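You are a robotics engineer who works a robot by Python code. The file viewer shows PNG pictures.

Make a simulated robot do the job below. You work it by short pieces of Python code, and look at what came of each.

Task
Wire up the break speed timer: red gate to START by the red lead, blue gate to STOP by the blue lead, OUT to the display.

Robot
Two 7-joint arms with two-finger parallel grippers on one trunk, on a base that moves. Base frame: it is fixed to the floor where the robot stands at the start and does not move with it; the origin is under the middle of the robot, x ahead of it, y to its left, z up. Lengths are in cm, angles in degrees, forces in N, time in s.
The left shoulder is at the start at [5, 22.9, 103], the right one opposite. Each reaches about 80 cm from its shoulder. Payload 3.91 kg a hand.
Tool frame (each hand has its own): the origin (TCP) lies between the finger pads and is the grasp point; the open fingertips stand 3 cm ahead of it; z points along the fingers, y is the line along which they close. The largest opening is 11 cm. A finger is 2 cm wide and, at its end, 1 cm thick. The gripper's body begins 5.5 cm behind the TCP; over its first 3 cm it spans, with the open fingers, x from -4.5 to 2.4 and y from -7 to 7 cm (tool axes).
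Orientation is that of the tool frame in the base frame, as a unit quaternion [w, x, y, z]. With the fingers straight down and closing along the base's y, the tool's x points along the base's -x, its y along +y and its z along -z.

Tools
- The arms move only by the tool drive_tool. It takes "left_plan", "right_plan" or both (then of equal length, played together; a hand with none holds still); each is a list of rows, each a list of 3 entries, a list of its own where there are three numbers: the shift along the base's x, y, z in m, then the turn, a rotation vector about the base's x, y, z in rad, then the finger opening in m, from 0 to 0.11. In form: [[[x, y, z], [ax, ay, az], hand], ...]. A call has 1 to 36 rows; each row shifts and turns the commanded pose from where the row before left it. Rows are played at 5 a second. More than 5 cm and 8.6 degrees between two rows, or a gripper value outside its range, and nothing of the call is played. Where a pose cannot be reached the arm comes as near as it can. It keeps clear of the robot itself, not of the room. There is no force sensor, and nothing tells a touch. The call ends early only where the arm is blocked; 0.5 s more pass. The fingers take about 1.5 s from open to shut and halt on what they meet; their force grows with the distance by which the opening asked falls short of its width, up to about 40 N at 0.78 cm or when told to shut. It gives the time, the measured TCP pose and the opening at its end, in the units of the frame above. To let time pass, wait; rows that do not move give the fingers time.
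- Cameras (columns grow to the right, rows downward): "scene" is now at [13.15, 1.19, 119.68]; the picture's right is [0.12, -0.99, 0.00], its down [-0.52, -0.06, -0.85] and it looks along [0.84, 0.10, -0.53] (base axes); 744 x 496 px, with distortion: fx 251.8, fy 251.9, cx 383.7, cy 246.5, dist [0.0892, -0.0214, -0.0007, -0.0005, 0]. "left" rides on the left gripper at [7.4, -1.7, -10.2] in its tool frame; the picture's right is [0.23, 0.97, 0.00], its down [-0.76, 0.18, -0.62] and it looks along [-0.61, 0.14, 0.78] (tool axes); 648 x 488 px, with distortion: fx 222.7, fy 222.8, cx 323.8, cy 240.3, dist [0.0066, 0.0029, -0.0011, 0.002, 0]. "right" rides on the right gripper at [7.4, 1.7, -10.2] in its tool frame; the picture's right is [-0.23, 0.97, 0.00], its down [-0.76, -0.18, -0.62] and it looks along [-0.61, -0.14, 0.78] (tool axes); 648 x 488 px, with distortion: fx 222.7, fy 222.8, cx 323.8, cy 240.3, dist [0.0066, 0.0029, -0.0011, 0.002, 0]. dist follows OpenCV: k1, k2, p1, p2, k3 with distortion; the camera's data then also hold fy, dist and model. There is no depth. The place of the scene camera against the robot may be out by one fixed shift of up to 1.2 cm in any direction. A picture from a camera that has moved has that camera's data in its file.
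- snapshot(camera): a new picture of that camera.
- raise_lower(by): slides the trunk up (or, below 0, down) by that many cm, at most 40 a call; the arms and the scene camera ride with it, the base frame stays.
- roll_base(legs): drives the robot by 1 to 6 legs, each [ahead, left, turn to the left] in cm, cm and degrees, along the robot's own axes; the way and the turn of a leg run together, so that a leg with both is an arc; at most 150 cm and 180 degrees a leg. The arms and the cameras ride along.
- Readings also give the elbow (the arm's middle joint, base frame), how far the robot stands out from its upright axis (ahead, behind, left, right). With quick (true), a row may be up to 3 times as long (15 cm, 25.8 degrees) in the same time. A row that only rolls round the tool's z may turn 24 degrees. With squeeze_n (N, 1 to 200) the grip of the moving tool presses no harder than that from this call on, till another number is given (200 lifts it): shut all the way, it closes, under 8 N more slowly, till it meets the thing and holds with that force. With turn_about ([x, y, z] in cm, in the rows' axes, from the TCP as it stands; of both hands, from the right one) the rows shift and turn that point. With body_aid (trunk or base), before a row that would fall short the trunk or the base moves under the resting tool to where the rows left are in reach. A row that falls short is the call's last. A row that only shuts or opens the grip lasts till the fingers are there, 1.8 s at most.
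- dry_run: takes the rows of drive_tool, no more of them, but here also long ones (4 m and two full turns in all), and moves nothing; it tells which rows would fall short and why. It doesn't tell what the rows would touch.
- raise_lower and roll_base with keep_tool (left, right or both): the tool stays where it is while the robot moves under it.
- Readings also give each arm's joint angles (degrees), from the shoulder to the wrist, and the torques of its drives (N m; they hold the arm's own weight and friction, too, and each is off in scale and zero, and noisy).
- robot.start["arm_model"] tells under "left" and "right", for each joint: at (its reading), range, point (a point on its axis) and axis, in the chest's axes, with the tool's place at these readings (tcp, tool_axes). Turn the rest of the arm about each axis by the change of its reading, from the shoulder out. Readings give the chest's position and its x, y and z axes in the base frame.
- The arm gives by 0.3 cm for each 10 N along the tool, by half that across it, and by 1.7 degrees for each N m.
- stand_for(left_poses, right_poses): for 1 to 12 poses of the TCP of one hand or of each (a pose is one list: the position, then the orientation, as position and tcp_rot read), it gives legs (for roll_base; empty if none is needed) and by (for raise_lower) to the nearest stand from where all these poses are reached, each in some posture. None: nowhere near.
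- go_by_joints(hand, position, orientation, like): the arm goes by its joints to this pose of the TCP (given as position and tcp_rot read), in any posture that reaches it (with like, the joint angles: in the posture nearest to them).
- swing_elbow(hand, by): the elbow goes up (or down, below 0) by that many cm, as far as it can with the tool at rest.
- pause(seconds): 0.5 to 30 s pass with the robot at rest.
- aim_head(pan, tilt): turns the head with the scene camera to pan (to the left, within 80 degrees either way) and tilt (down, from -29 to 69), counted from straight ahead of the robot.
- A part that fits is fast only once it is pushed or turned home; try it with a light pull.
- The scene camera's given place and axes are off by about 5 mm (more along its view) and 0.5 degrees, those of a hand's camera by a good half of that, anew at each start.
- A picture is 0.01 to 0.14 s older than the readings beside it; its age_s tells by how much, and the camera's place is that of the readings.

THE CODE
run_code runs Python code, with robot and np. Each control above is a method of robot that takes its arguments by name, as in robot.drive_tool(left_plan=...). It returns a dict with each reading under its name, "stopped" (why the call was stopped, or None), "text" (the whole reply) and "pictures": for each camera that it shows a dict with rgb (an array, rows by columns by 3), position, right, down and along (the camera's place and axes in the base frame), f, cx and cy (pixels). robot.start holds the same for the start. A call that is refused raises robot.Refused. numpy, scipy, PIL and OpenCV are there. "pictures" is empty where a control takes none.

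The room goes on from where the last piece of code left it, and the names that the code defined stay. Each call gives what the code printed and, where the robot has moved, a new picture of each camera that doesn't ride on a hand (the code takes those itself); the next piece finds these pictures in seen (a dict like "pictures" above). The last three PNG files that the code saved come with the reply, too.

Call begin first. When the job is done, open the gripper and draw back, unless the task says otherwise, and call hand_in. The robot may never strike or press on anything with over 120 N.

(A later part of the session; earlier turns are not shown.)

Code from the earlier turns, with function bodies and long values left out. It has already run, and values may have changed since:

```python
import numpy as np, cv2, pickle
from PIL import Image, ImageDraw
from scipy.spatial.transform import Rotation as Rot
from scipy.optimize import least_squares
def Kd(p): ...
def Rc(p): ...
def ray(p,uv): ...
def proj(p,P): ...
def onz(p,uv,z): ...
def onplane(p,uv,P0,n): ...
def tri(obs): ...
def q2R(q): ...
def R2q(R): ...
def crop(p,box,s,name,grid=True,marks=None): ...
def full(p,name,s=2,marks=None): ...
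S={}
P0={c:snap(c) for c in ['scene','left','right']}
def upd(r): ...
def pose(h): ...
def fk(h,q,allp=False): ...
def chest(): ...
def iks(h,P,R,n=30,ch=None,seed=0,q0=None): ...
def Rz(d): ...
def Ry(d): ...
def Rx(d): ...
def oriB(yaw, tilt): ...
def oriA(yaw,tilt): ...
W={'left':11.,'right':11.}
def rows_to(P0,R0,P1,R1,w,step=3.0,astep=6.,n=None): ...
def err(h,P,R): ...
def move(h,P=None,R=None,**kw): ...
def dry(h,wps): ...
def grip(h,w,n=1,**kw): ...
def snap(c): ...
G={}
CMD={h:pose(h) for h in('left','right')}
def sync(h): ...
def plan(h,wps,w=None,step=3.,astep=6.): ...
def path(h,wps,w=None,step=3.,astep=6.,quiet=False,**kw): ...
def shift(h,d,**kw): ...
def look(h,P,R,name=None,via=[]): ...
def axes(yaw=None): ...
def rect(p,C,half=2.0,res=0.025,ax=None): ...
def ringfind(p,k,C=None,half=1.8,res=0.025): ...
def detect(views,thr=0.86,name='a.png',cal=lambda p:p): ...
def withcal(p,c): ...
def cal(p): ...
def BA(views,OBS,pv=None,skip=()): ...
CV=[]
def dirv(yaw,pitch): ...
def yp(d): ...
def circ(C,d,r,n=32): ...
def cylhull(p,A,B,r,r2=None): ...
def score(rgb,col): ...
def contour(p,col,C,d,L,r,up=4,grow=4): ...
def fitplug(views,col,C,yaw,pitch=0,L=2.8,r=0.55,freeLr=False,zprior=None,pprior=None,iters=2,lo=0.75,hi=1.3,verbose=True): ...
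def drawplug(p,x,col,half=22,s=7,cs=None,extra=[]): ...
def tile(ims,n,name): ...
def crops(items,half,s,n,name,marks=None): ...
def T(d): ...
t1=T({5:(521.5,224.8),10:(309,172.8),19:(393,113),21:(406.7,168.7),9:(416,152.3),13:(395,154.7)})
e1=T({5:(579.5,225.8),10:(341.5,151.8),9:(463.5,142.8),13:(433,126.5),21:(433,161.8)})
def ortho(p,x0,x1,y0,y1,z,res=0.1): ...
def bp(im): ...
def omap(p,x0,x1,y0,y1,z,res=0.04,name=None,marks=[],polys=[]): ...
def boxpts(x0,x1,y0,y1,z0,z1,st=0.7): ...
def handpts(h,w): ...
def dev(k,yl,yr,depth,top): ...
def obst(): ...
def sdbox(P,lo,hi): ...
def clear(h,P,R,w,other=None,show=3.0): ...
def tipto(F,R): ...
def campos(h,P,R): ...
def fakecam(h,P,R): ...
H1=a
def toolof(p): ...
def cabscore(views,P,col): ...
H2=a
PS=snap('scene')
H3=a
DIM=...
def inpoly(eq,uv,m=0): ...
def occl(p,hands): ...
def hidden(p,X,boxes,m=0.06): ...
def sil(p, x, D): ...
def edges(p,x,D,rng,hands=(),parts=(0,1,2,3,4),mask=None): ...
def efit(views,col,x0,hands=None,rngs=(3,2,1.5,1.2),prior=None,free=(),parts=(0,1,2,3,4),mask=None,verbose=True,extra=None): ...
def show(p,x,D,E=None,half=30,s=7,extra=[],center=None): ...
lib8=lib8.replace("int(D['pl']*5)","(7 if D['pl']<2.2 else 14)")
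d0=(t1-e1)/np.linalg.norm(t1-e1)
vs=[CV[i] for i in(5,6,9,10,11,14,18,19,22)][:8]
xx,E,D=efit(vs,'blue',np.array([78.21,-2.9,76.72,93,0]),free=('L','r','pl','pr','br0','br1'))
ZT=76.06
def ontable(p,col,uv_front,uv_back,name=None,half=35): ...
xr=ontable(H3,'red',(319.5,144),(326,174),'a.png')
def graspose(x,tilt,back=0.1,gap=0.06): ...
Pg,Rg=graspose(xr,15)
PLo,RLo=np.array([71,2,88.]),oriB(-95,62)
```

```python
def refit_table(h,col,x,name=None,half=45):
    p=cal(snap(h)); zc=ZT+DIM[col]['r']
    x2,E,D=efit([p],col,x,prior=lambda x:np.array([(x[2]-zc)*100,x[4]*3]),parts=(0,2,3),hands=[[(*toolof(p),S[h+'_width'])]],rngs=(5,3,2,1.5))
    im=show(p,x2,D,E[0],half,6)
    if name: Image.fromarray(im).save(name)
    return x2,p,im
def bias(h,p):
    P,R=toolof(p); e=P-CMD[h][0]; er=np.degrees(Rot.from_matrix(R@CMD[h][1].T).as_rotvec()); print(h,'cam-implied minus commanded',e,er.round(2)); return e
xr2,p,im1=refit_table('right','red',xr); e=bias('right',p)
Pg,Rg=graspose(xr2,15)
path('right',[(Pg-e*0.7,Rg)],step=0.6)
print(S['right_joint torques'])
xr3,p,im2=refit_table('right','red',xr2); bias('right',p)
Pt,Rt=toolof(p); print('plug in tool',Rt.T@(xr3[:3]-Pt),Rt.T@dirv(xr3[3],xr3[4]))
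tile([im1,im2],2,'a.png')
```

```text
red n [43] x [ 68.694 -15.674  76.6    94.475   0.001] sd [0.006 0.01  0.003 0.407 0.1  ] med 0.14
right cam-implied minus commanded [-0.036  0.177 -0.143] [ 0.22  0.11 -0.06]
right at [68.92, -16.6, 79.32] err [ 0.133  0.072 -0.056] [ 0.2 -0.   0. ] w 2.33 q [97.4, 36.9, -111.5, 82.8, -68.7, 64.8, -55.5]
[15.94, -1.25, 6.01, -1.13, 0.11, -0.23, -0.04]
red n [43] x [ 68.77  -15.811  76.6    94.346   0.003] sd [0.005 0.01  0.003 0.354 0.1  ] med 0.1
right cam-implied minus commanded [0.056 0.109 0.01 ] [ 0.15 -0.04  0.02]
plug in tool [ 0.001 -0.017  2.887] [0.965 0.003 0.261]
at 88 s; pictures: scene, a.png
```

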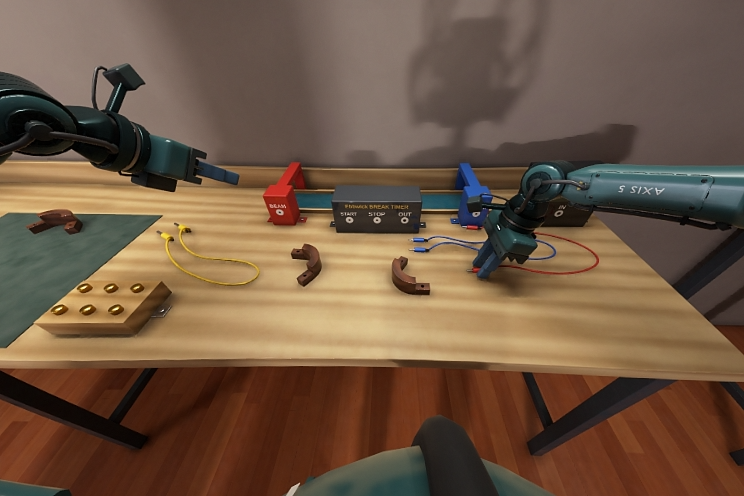

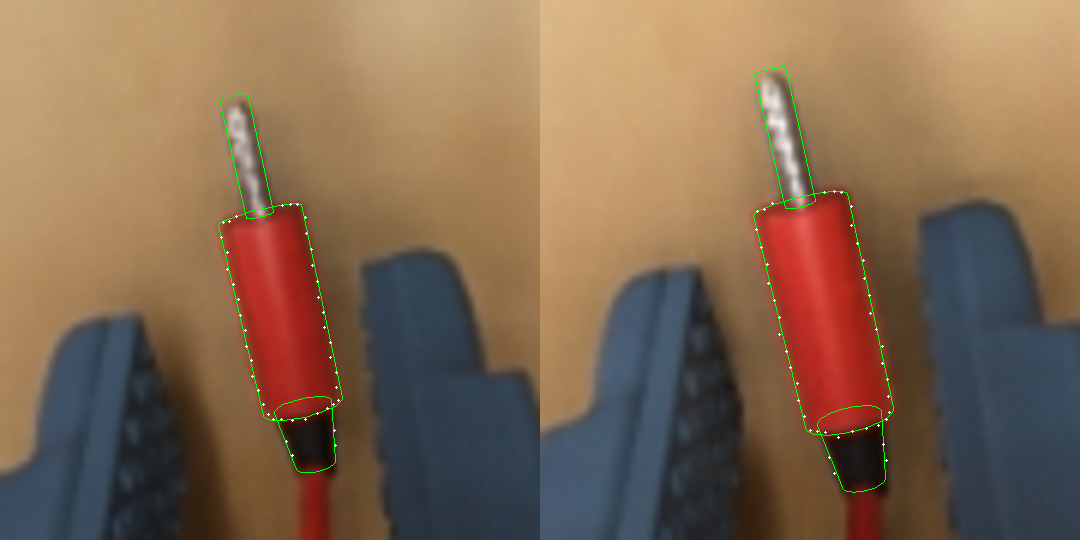

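```python
xm=(xr2+xr3)/2
Pg,Rg=graspose(xm,8,back=0.12,gap=0.0)
path('right',[(Pg-np.array([0.02,0.12,-0.03]),Rg)],step=0.6,astep=3)
print(S['right_joint torques'])
xr4,p,im1=refit_table('right','red',xm); bias('right',p)
Pt,Rt=toolof(p); print('plug in tool',Rt.T@(xr4[:3]-Pt),Rt.T@dirv(xr4[3],xr4[4]))
grip('right',0,squeeze_n=25)
xr5,p,im2=refit_table('right','red',xr4); bias('right',p)
Pt,Rt=toolof(p); print('plug in tool',Rt.T@(xr5[:3]-Pt),Rt.T@dirv(xr5[3],xr5[4]))
tile([im1,im2],2,'a.png')
```

```text
right at [68.77, -16.32, 79.23] err [0.017 0.078 0.03 ] [0.4 0.  0.1] w 2.33 q [99.5, 33.6, -114.0, 83.2, -72.7, 67.0, -50.6]
[16.14, -0.88, 5.97, -1.15, 0.06, -0.07, 0.01]
red n [43] x [ 68.644 -15.726  76.6    94.852   0.002] sd [0.005 0.01  0.003 0.38  0.1  ] med 0.15
right cam-implied minus commanded [-0.074  0.087 -0.003] [0.37 0.06 0.04]
plug in tool [0.202 0.013 2.655] [ 0.989 -0.007  0.146]
right width 0.99
red n [11] x [ 68.654 -15.715  76.6    96.509   0.001] sd [0.028 0.011 0.003 1.516 0.1  ] med 0.03
right cam-implied minus commanded [-0.077  0.073 -0.01 ] [0.35 0.07 0.03]
plug in tool [0.227 0.027 2.651] [ 0.989 -0.036  0.145]
at 90 s; pictures: scene, a.png
```

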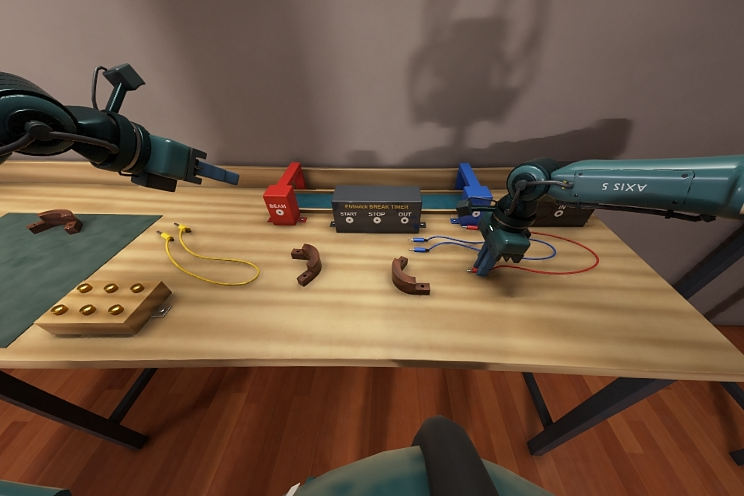

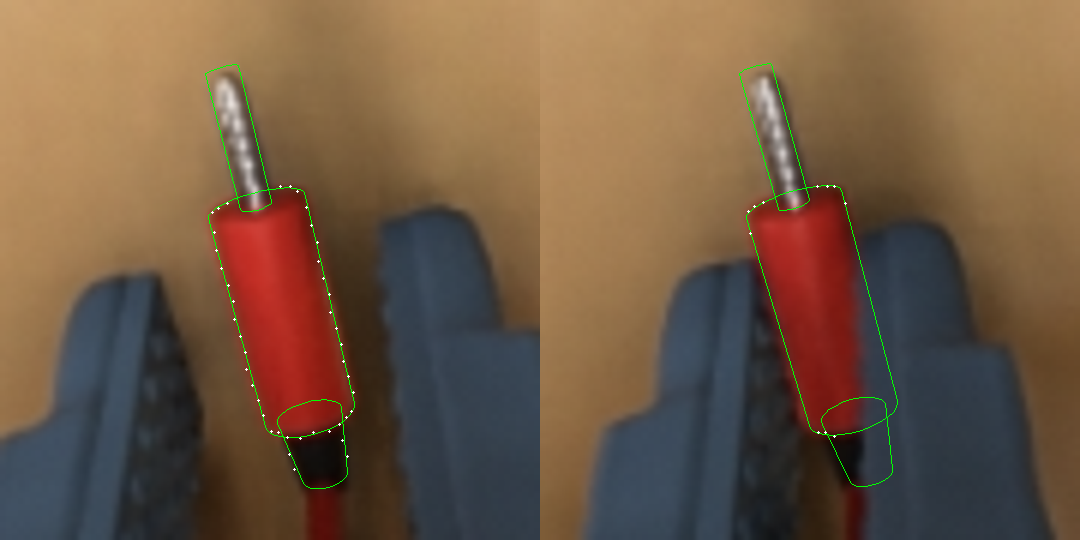

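```python
INH={'c':np.array([0.21,0.0,2.655]),'d':np.array([0.989,0,0.146])}
p_g=p
shift('right',(0,0,10),step=1.5)
p=cal(snap('right'))
A=np.array(crop(p_g,(270,130,370,240),6,None)); B=np.array(crop(p,(270,130,370,240),6,None)); tile([A,B],2,'a.png')
s0=P0['scene']
for n,uv in dict(legL=(150,464),legR=(548,486),legLb=(230,348),legRb=(498,357)).items(): print(n,onz(s0,uv,0))
for uv in [(345,49),(245,17)]: print('wheel',onz(P0['left'],uv,3))
print(tri([(P0['left'],(345,30)),(P0['right'],(412,3))]),tri([(P0['left'],(240,10)),(P0['right'],(302,35))]))
print('edge',onz(PS,(0,368),ZT),onz(PS,(372,360),ZT),onz(PS,(740,375),ZT))
def plugpose(c,d,Cw,dw,roll=0):
    # tool pose that puts the in-hand plug centre c / direction d on Cw / dw, closing axis level
    def frame(d,y):
        d=d/np.linalg.norm(d); y=y-(y@d)*d; y/=np.linalg.norm(y); return np.stack([d,y,np.cross(d,y)],1)
    yw=np.cross(dw,[0,0,1.]); R=frame(np.array(dw,float),yw)@Rx(roll)@frame(np.array(d,float),np.array([0,1.,0])).T
    return np.array(Cw)-R@c,R
def inspose(k,gap,col,inh=None):
    inh=inh or INH; n=axes()[0]; D=DIM[col]
    return plugpose(inh['c'],inh['d'],G[k]-n*(gap+D['pl']+D['L']/2),n)
P,R=inspose('RG',-1.45,'red'); print(P,R,clear('right',P,R,1))
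for ch in [(22,36,103),(22,42,103),(22,42,108)]:
    print(ch,[(o[0].round(0),round(o[1])) for o in iks('right',P,R,1,(np.array(ch,float),np.eye(3)),q0=np.array([100,35,-105,70,-100,80,50.]))])
```

```text
right at [68.78, -16.26, 89.27] err [0.027 0.138 0.07 ] [0.4 0.  0.1] w 0.99 q [109.2, 34.3, -110.3, 83.3, -66.7, 77.6, -50.5]
legL [45.364 90.585  0.   ]
legR [ 55.121 -51.145   0.   ]
legLb [92.922 93.062  0.   ]
legRb [103.429 -47.946   0.   ]
wheel [19.625 18.843  3.   ]
wheel [ 19.595 -20.077   3.   ]
(array([18.227, 15.842, 29.919]), array([[-1.69 ,  6.005],
       [-2.065, -5.405]])) (array([ 18.868, -15.169,  25.663]), array([[ 0.869, -2.94 ],
       [ 1.137,  3.102]]))
edge [42.267 61.111 76.06 ] [47.198  4.388 76.06 ] [ 51.013 -51.249  76.06 ]
[80.185 33.395 83.165] [[ 0.988  0.059  0.146]
 [ 0.058 -0.998  0.009]
 [ 0.146  0.    -0.989]] [(0.45, 'tips', 'RG'), (0.71, 'fing', 'RG')]
(22, 36, 103) [(array([ 93.,   8., -98.,  62., -90.,  79.,  51.]), 31)]
(22, 42, 103) [(array([ 94.,  18., -99.,  70., -90.,  79.,  48.]), 36)]
(22, 42, 108) [(array([ 88.,  18., -98.,  68., -95.,  76.,  49.]), 39)]
at 92 s; pictures: scene, a.png
```

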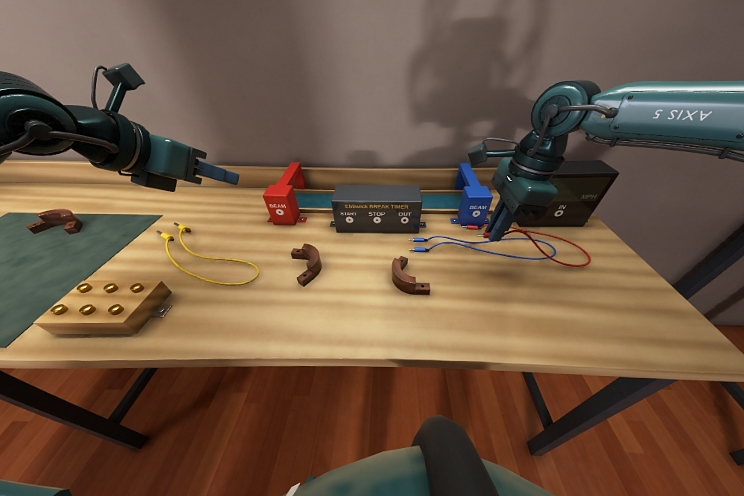

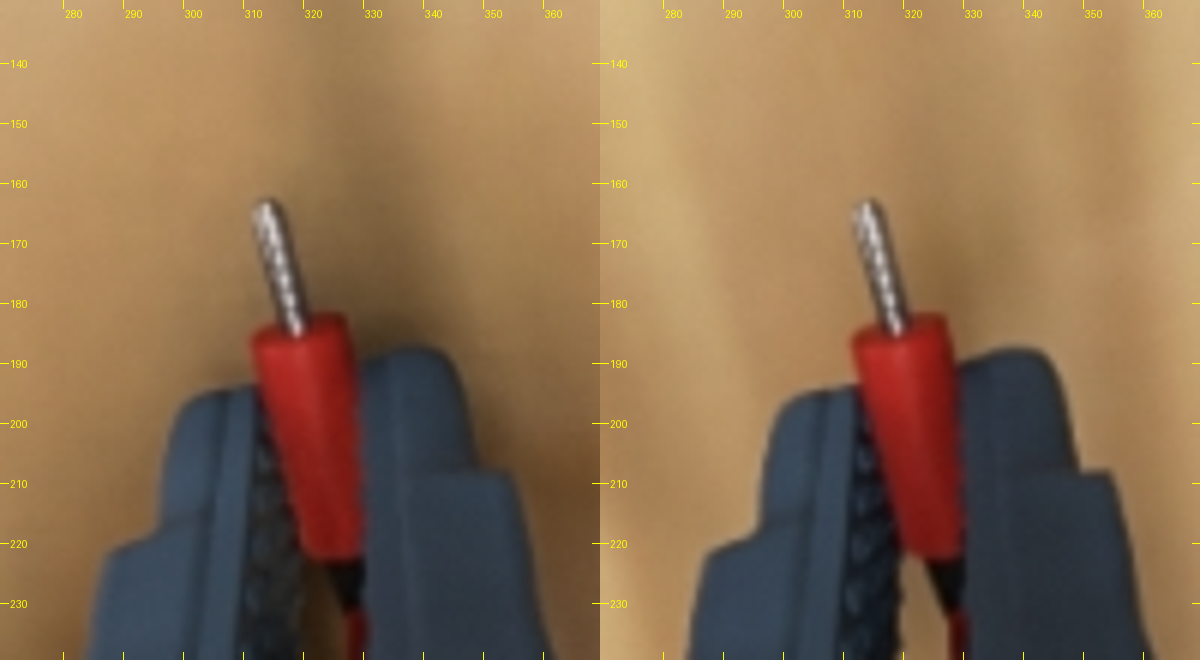

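```python
def roll(legs,**kw):
    c0=np.array(S['chest position']); r=upd(robot.roll_base(legs=legs,**kw)); 
    print('base',S['robot x, y, heading'],'chest',S['chest position'])
    for h in('left','right'): camsync(h)
    return r
def camsync(h):
    p=cal(snap(h)); P,R=toolof(p); P2,R2=pose(h)
    CMD[h]=(0.7*P+0.3*P2,Rot.from_matrix([R,R2]).mean([.7,.3]).as_matrix()); return p
move('left',(62,36,100),oriB(-40,50))
move('right',(71.5,-12,91),oriB(90,8))
roll([[4,0,0],[0,22,0]])
upd(robot.aim_head(pan=-15,tilt=45))
PS=snap('scene'); crop(PS,(200,120,620,300),4,'a.png')
```

```text
left at [61.77, 36.06, 99.99] err [-0.23  0.06 -0.01] [-0.2 -0.5 -0.2] w 1.99 q [103.9, 90.2, -87.1, 110.1, -66.8, 58.2, -22.0]
right at [71.53, -11.8, 91.09] err [0.03 0.2  0.09] [0.4 0.2 0. ] w 0.99 q [108.5, 24.8, -108.4, 72.6, -64.7, 79.8, -46.5]
base [19.96, 21.65, -0.3] chest [20.19, 22.11, 102.99]
at 98 s; pictures: scene, a.png
```

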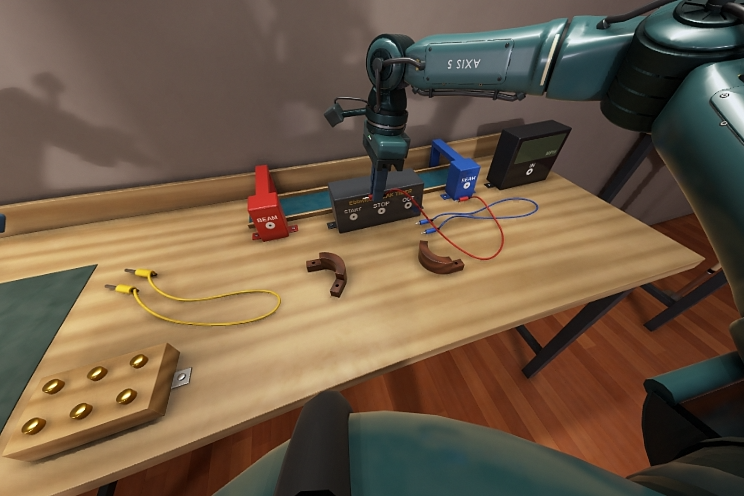

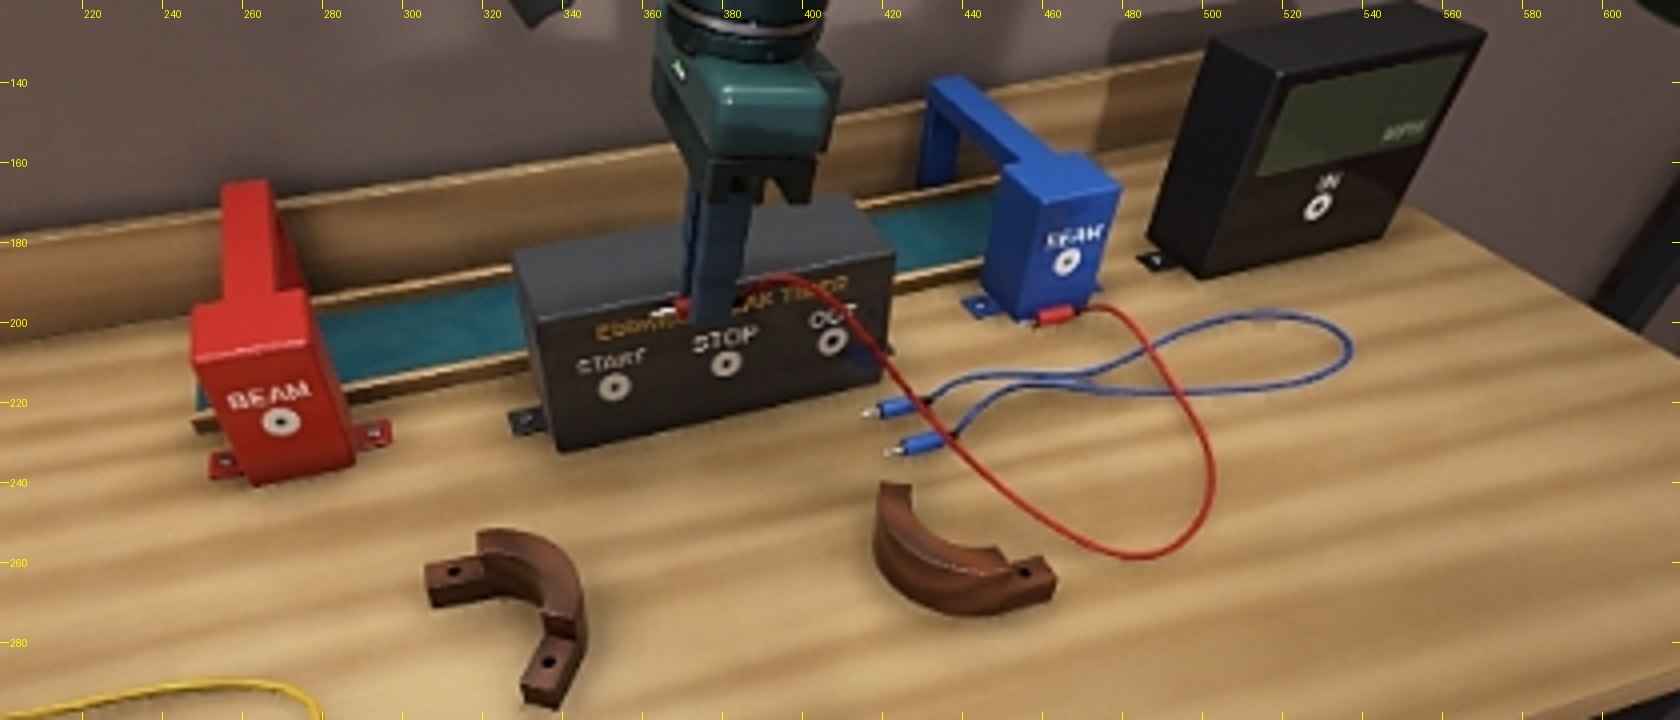

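```python
path('right',[((78,10,103),oriB(88,12))],step=1.5)
PS=snap('scene'); crop(PS,(200,100,620,300),4,'a.png')
```

```text
right at [78.04, 9.95, 103.16] err [ 0.04 -0.05  0.16] [-0.4 -0.   0. ] w 0.99 q [114.8, 18.5, -102.1, 53.2, -59.4, 93.9, -52.8]
at 100 s; pictures: scene, a.png
```

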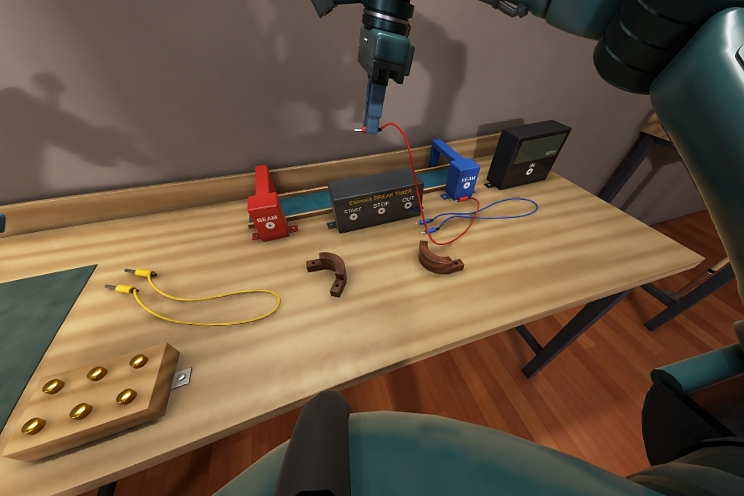

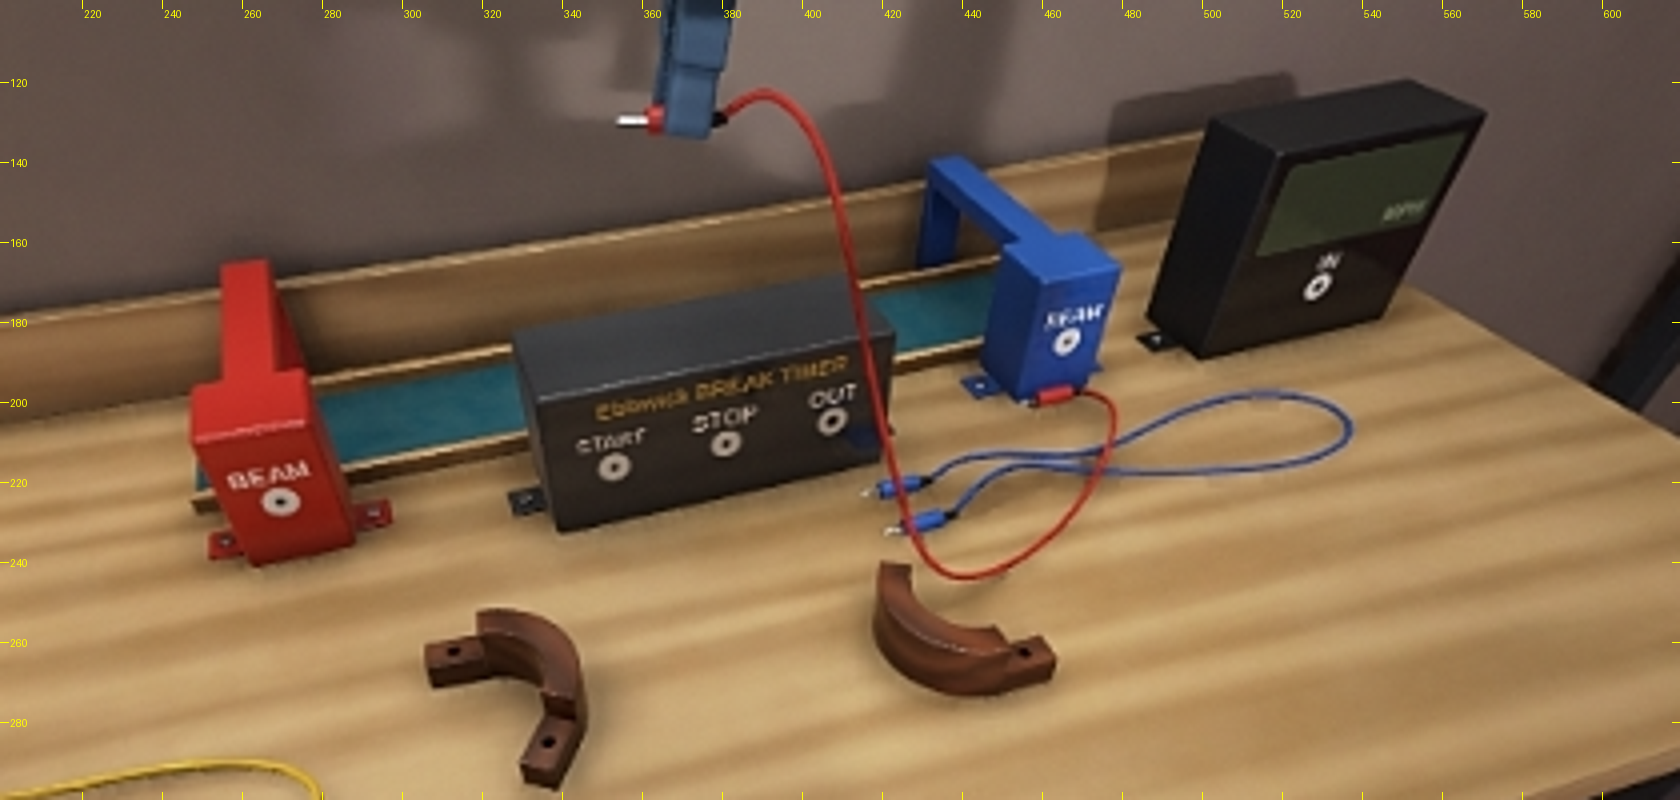

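```python
roll([[0,9,0]])
PS=snap('scene'); crop(PS,(230,100,650,300),4,'a.png')
roll([[0,9,0]])
upd(robot.aim_head(pan=-22,tilt=45))
PS=snap('scene'); crop(PS,(200,100,620,300),4,'b.png')
```

```text
base [20.09, 30.81, 0.1] chest [20.17, 30.99, 103.09]
base [19.97, 40.04, -0.6] chest [20.24, 40.13, 103.07]
at 105 s; pictures: scene, a.png, b.png
```

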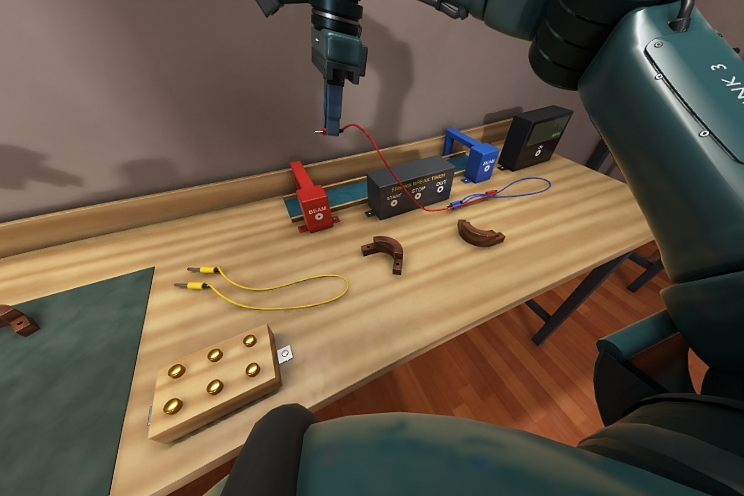

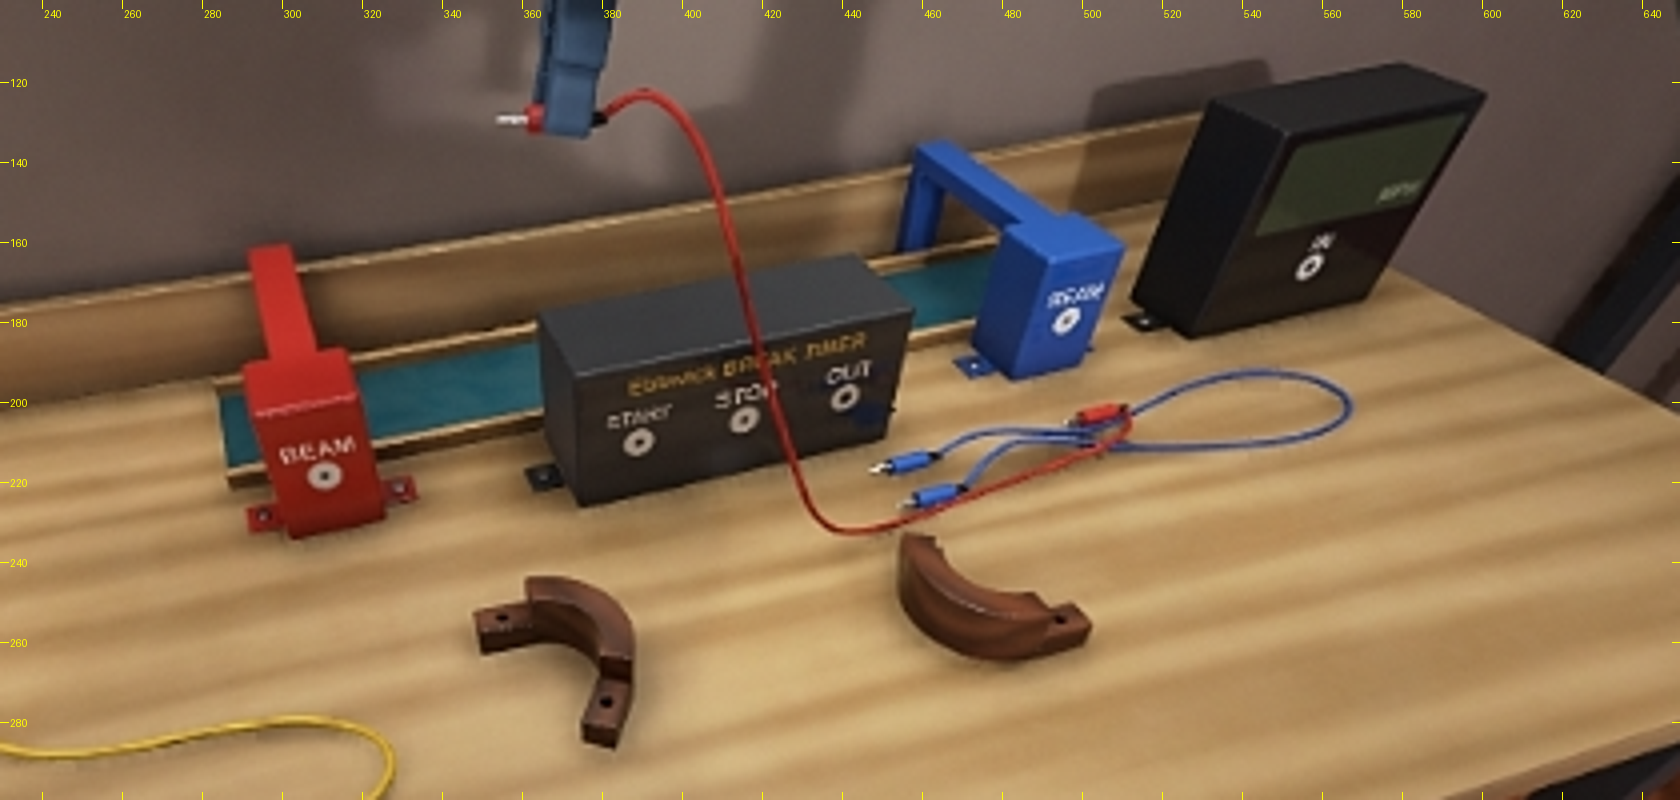

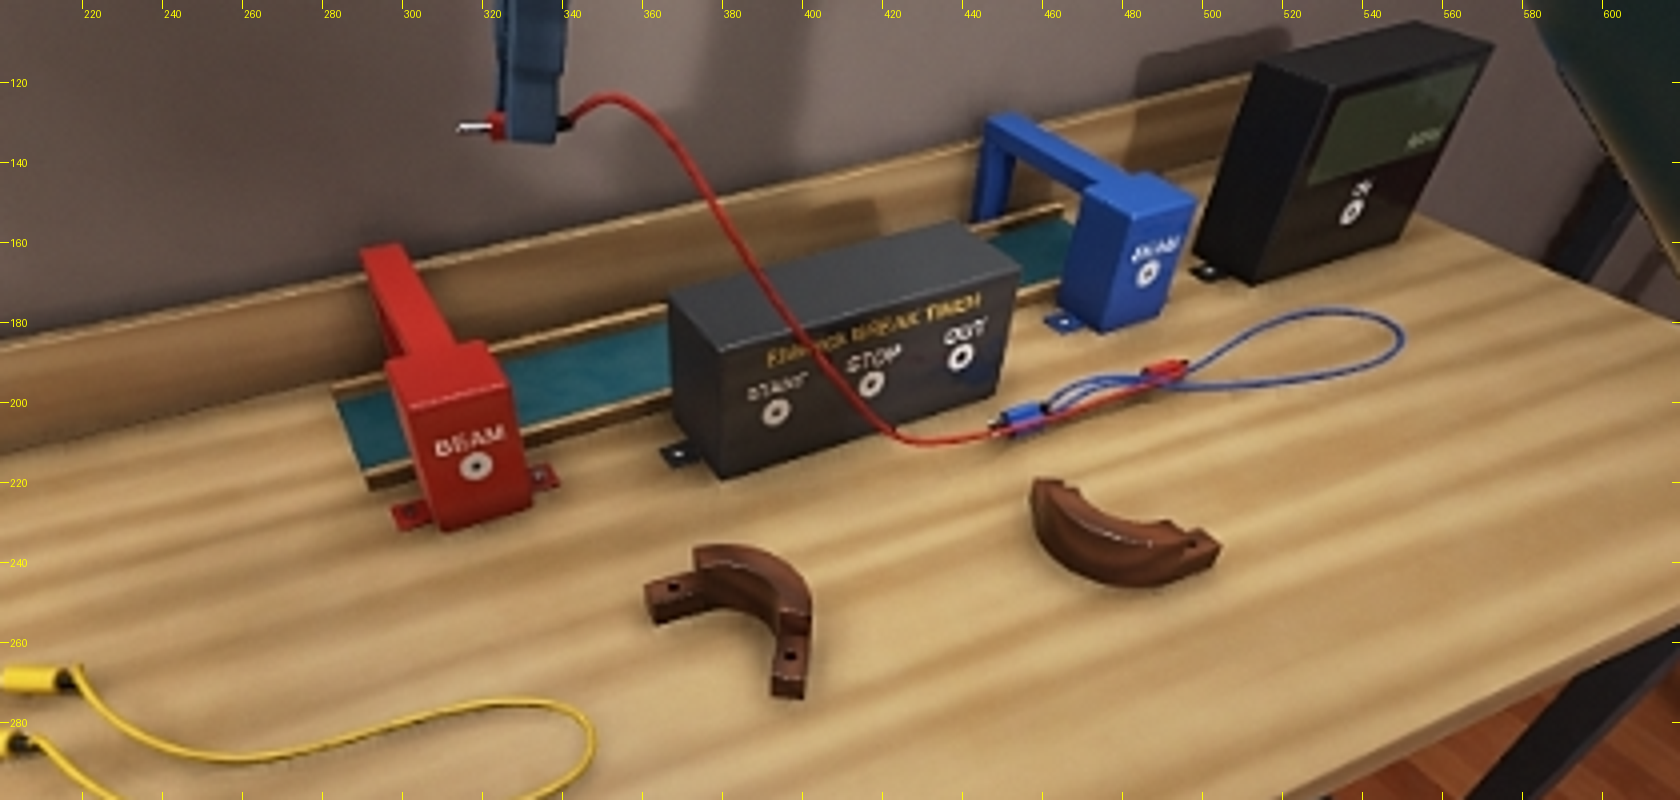

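```python
P,R=inspose('RG',2.0,'red')
wps=[((77,32,97),oriB(45,10)),(P+[0,0,8],R),(P,R)]
dry('right',wps)
print(clear('right',P,R,1))
path('right',wps,step=1.5)
def obspose(h,k,yaw,tilt,dist,z,side=0):
    R=oriB(yaw,tilt); f=dirv(yaw,0); l=dirv(yaw+90,0)
    P=G[k]-axes()[0]*1.0-f*dist+l*side; P[2]=z; return P,R
for yaw,tilt,dist,z,side in [(-70,62,10,82,0),(-72,62,10,82,-1.5),(-75,58,10,82,-1.5)]:
    Po,Ro=obspose('left','RG',yaw,tilt,dist,z,side); fc=fakecam('left',Po,Ro)
    print(Po,fc['position'],proj(fc,G['RG']),clear('left',Po,Ro,2,other=(P,R,1),show=6))
    print([(o[0].round(0),round(o[1]),o[2].round(0)) for o in iks('left',Po,Ro,1,q0=np.array(S['left_joint angles']))])
print(CMD['left'],S['left_joint angles'])
```

```text
every row is in reach
[]
right at [76.96, 33.16, 83.32] err [ 0.219 -0.031  0.155] [-0.1 -0.1  0.2] w 0.99 q [108.8, 11.9, -123.6, 73.1, -69.0, 63.4, 49.3]
[77.639 42.844 82.   ] [77.16  48.819 93.303] [321.793 121.44 ] [(3.65, 'tips', 'table'), (3.86, 'hand', 'otherhand'), (4.3, 'tips', 'RG'), (4.49, 'fing', 'table'), (5.16, 'body', 'table'), (5.89, 'fing', 'RG')]
[(array([ 71.,  35., -83.,  83., -63.,  30., -48.]), 58, array([50., 79., 95.]))]
[76.543 42.494 82.   ] [76.272 48.482 93.303] [303.374 116.937] [(3.59, 'hand', 'otherhand'), (3.65, 'tips', 'table'), (4.4, 'tips', 'RG'), (4.49, 'fing', 'table'), (5.16, 'body', 'table'), (5.59, 'body', 'block'), (5.84, 'fing', 'RG')]
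[(array([ 65.,  35., -74.,  85., -71.,  36., -46.]), 58, array([50., 79., 92.]))]
[77.022 42.718 82.   ] [77.273 47.937 93.678] [304.357 108.477] [(3.5, 'tips', 'table'), (3.93, 'hand', 'otherhand'), (4.33, 'tips', 'RG'), (4.46, 'fing', 'table'), (5.73, 'fing', 'RG'), (5.75, 'body', 'table')]
[(array([ 72.,  34., -83.,  81., -63.,  38., -50.]), 57, array([51., 79., 95.]))]
(array([66.019, 76.05 , 99.901]), array([[ 0.488, -0.647,  0.586],
       [-0.414, -0.763, -0.497],
       [ 0.768,  0.   , -0.64 ]])) [103.8, 90.0, -87.1, 110.0, -66.8, 58.3, -21.8]
at 110 s; pictures: scene
```

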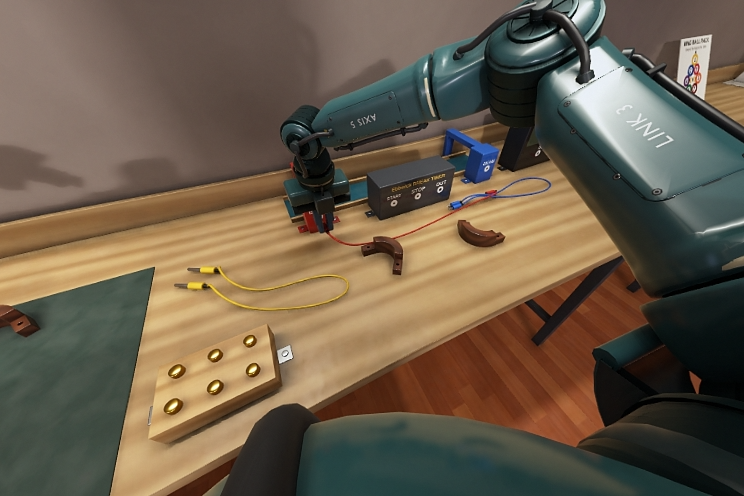

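```python
Po,Ro=obspose('left','RG',-72,60,10.5,82.3,-1.5)
wps=[((74,56,94),oriB(-65,55)),(Po+[-1,4,3],Ro),(Po,Ro)]
dry('left',wps)
path('left',wps,step=2)
upd(robot.pause(seconds=0.5))
pl=cal(snap('left')); pr=cal(snap('right'))
full(pl,'a.png',marks=proj(pl,G['RG'])); full(pr,'b.png',marks=proj(pr,G['RG']))
```

```text
every row is in reach
left at [76.53, 43.07, 82.28] err [ 0.142  0.101 -0.02 ] [-0.1  0.1  0.2] w 1.99 q [74.8, 36.6, -88.6, 84.9, -59.5, 30.1, -49.5]
at 115 s; pictures: scene, a.png, b.png
```

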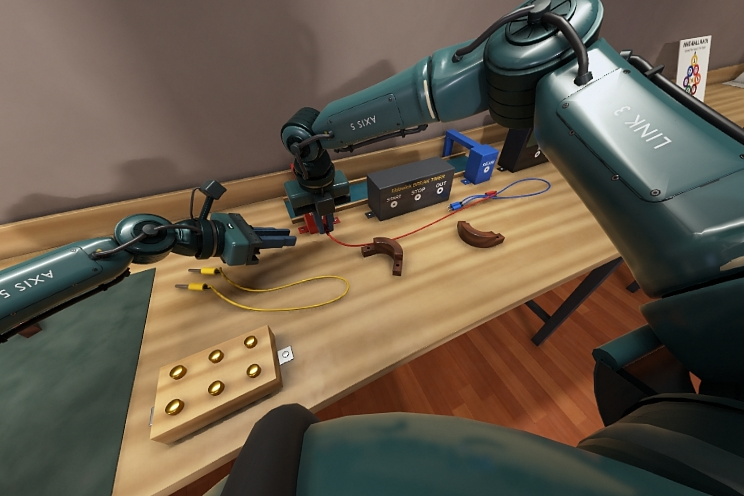

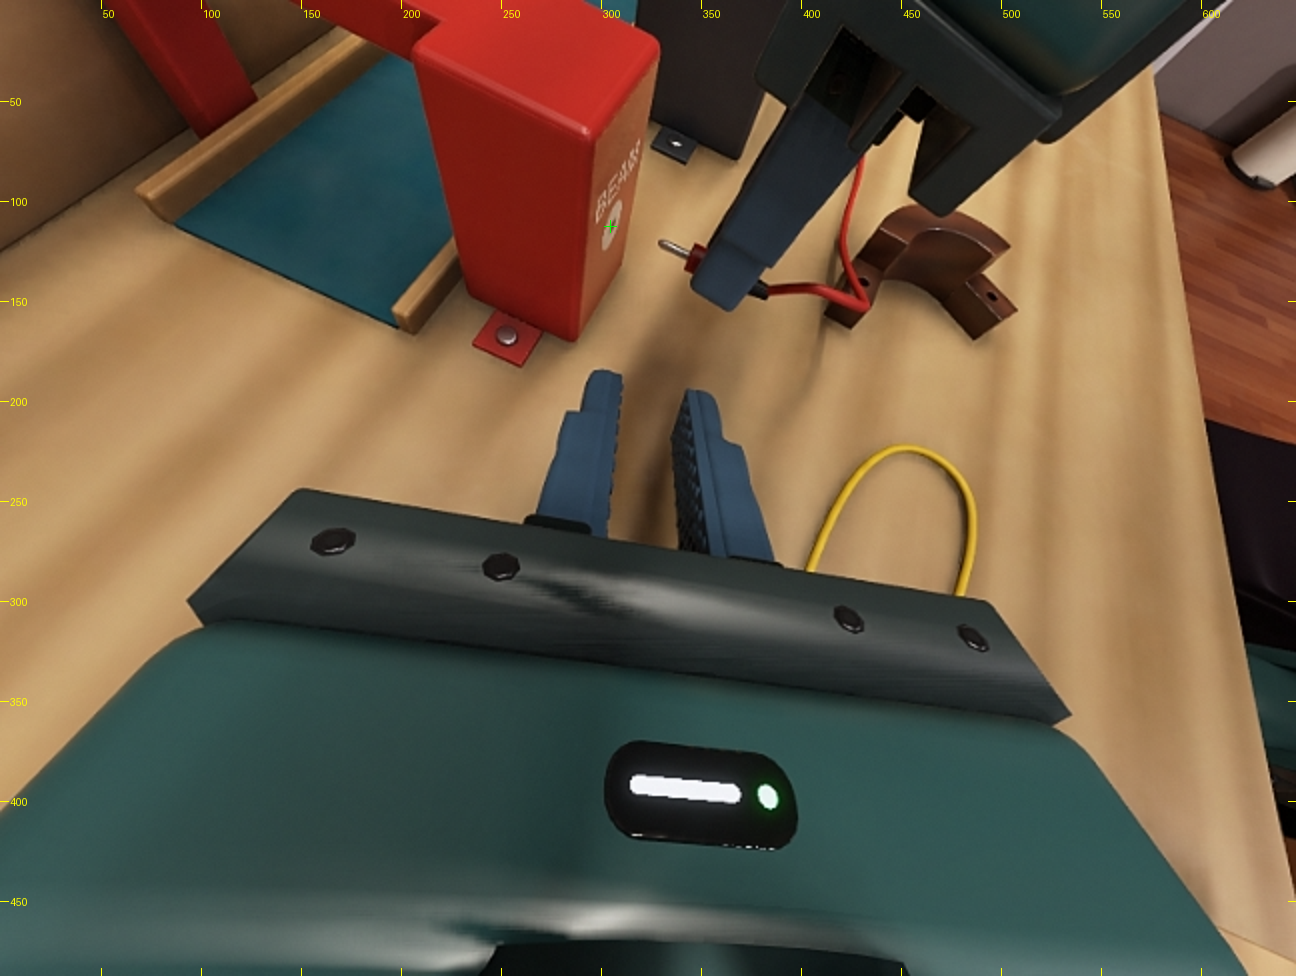

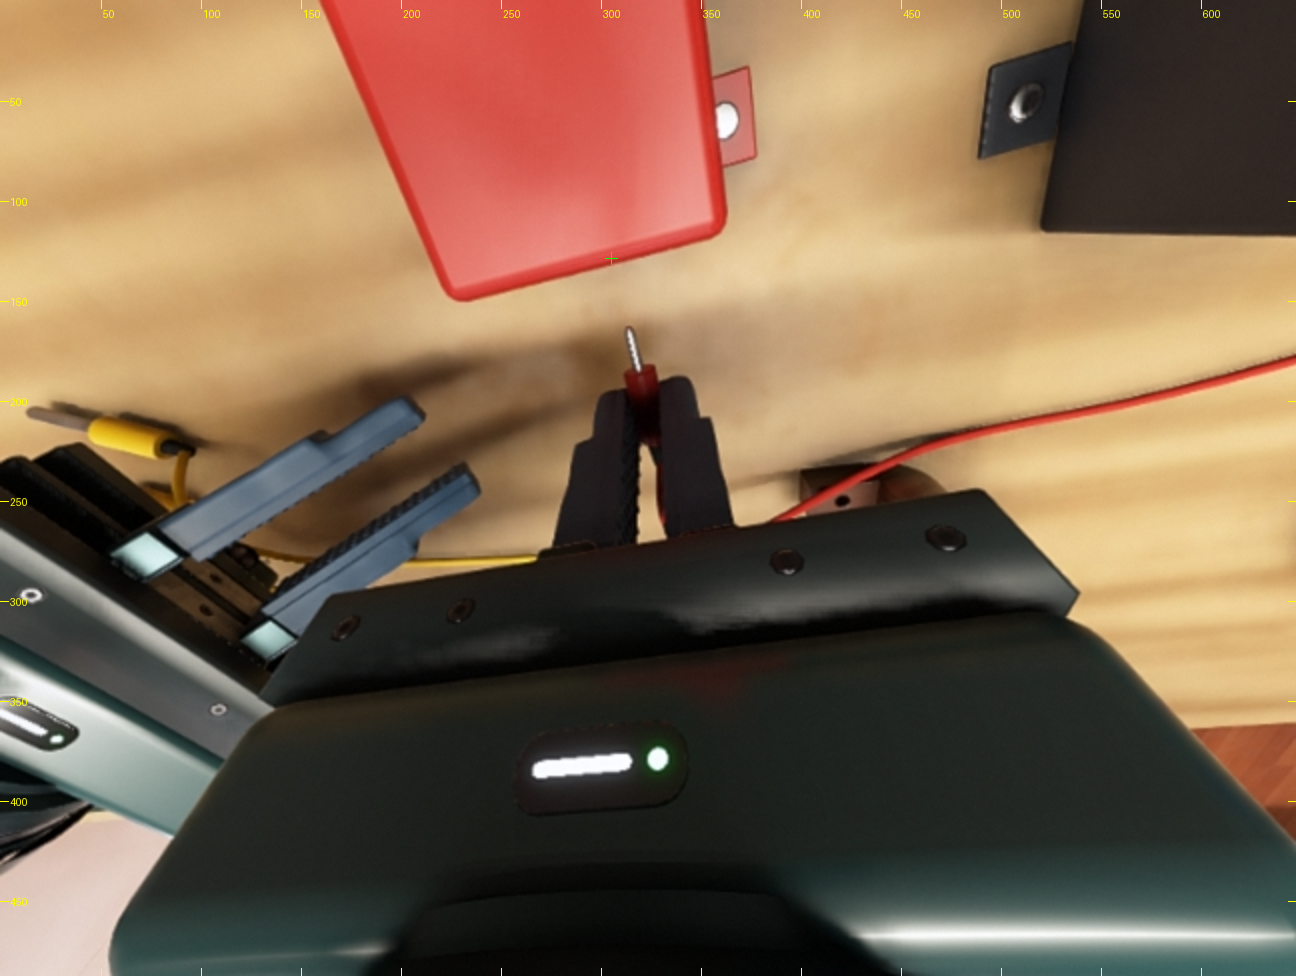

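```python
def inhand_x(p,inh=None):
    inh=inh or INH; P,R=toolof(p); return np.array([*(P+R@inh['c']),*yp(R@inh['d'])])
def rings(k): n=axes()[0]; return [circ(G[k],n,0.97),circ(G[k],n,0.2 if k not in('OUT','IN') else .35),np.array([G[k],G[k]-n*8])]
def local(k,X): n,r,d=axes(); v=X-G[k]; return np.array([v@n,-v@r,-v@d])   # depth in, left, up
def tipof(x,col): D=DIM[col]; return x[:3]+dirv(x[3],x[4])*(D['L']/2+D['pl'])
x=inhand_x(pr); print(x,local('RG',tipof(x,'red')))
f=ringfind(pl,'RG'); print(f[:3],proj(pl,G['RG']))
Image.fromarray(show(pl,x,DIM['red'],None,50,12,rings('RG'),center=tipof(x,'red'))).save('a.png')
crop(pl,(290,90,400,170),12,'b.png')
Image.fromarray(show(pr,x,DIM['red'],None,50,10,rings('RG')[2:],center=tipof(x,'red'))).save('c.png')
```

```text
[77.449 33.189 80.706  3.513  0.116] [-1.889 -0.038  0.142]
(array([305.646, 112.251]), 0.9393098950386047, (np.float64(0.23844801485538492), np.float64(0.13265516236424446))) [304.695 112.628]
at 115 s; pictures: a.png, b.png, c.png
```

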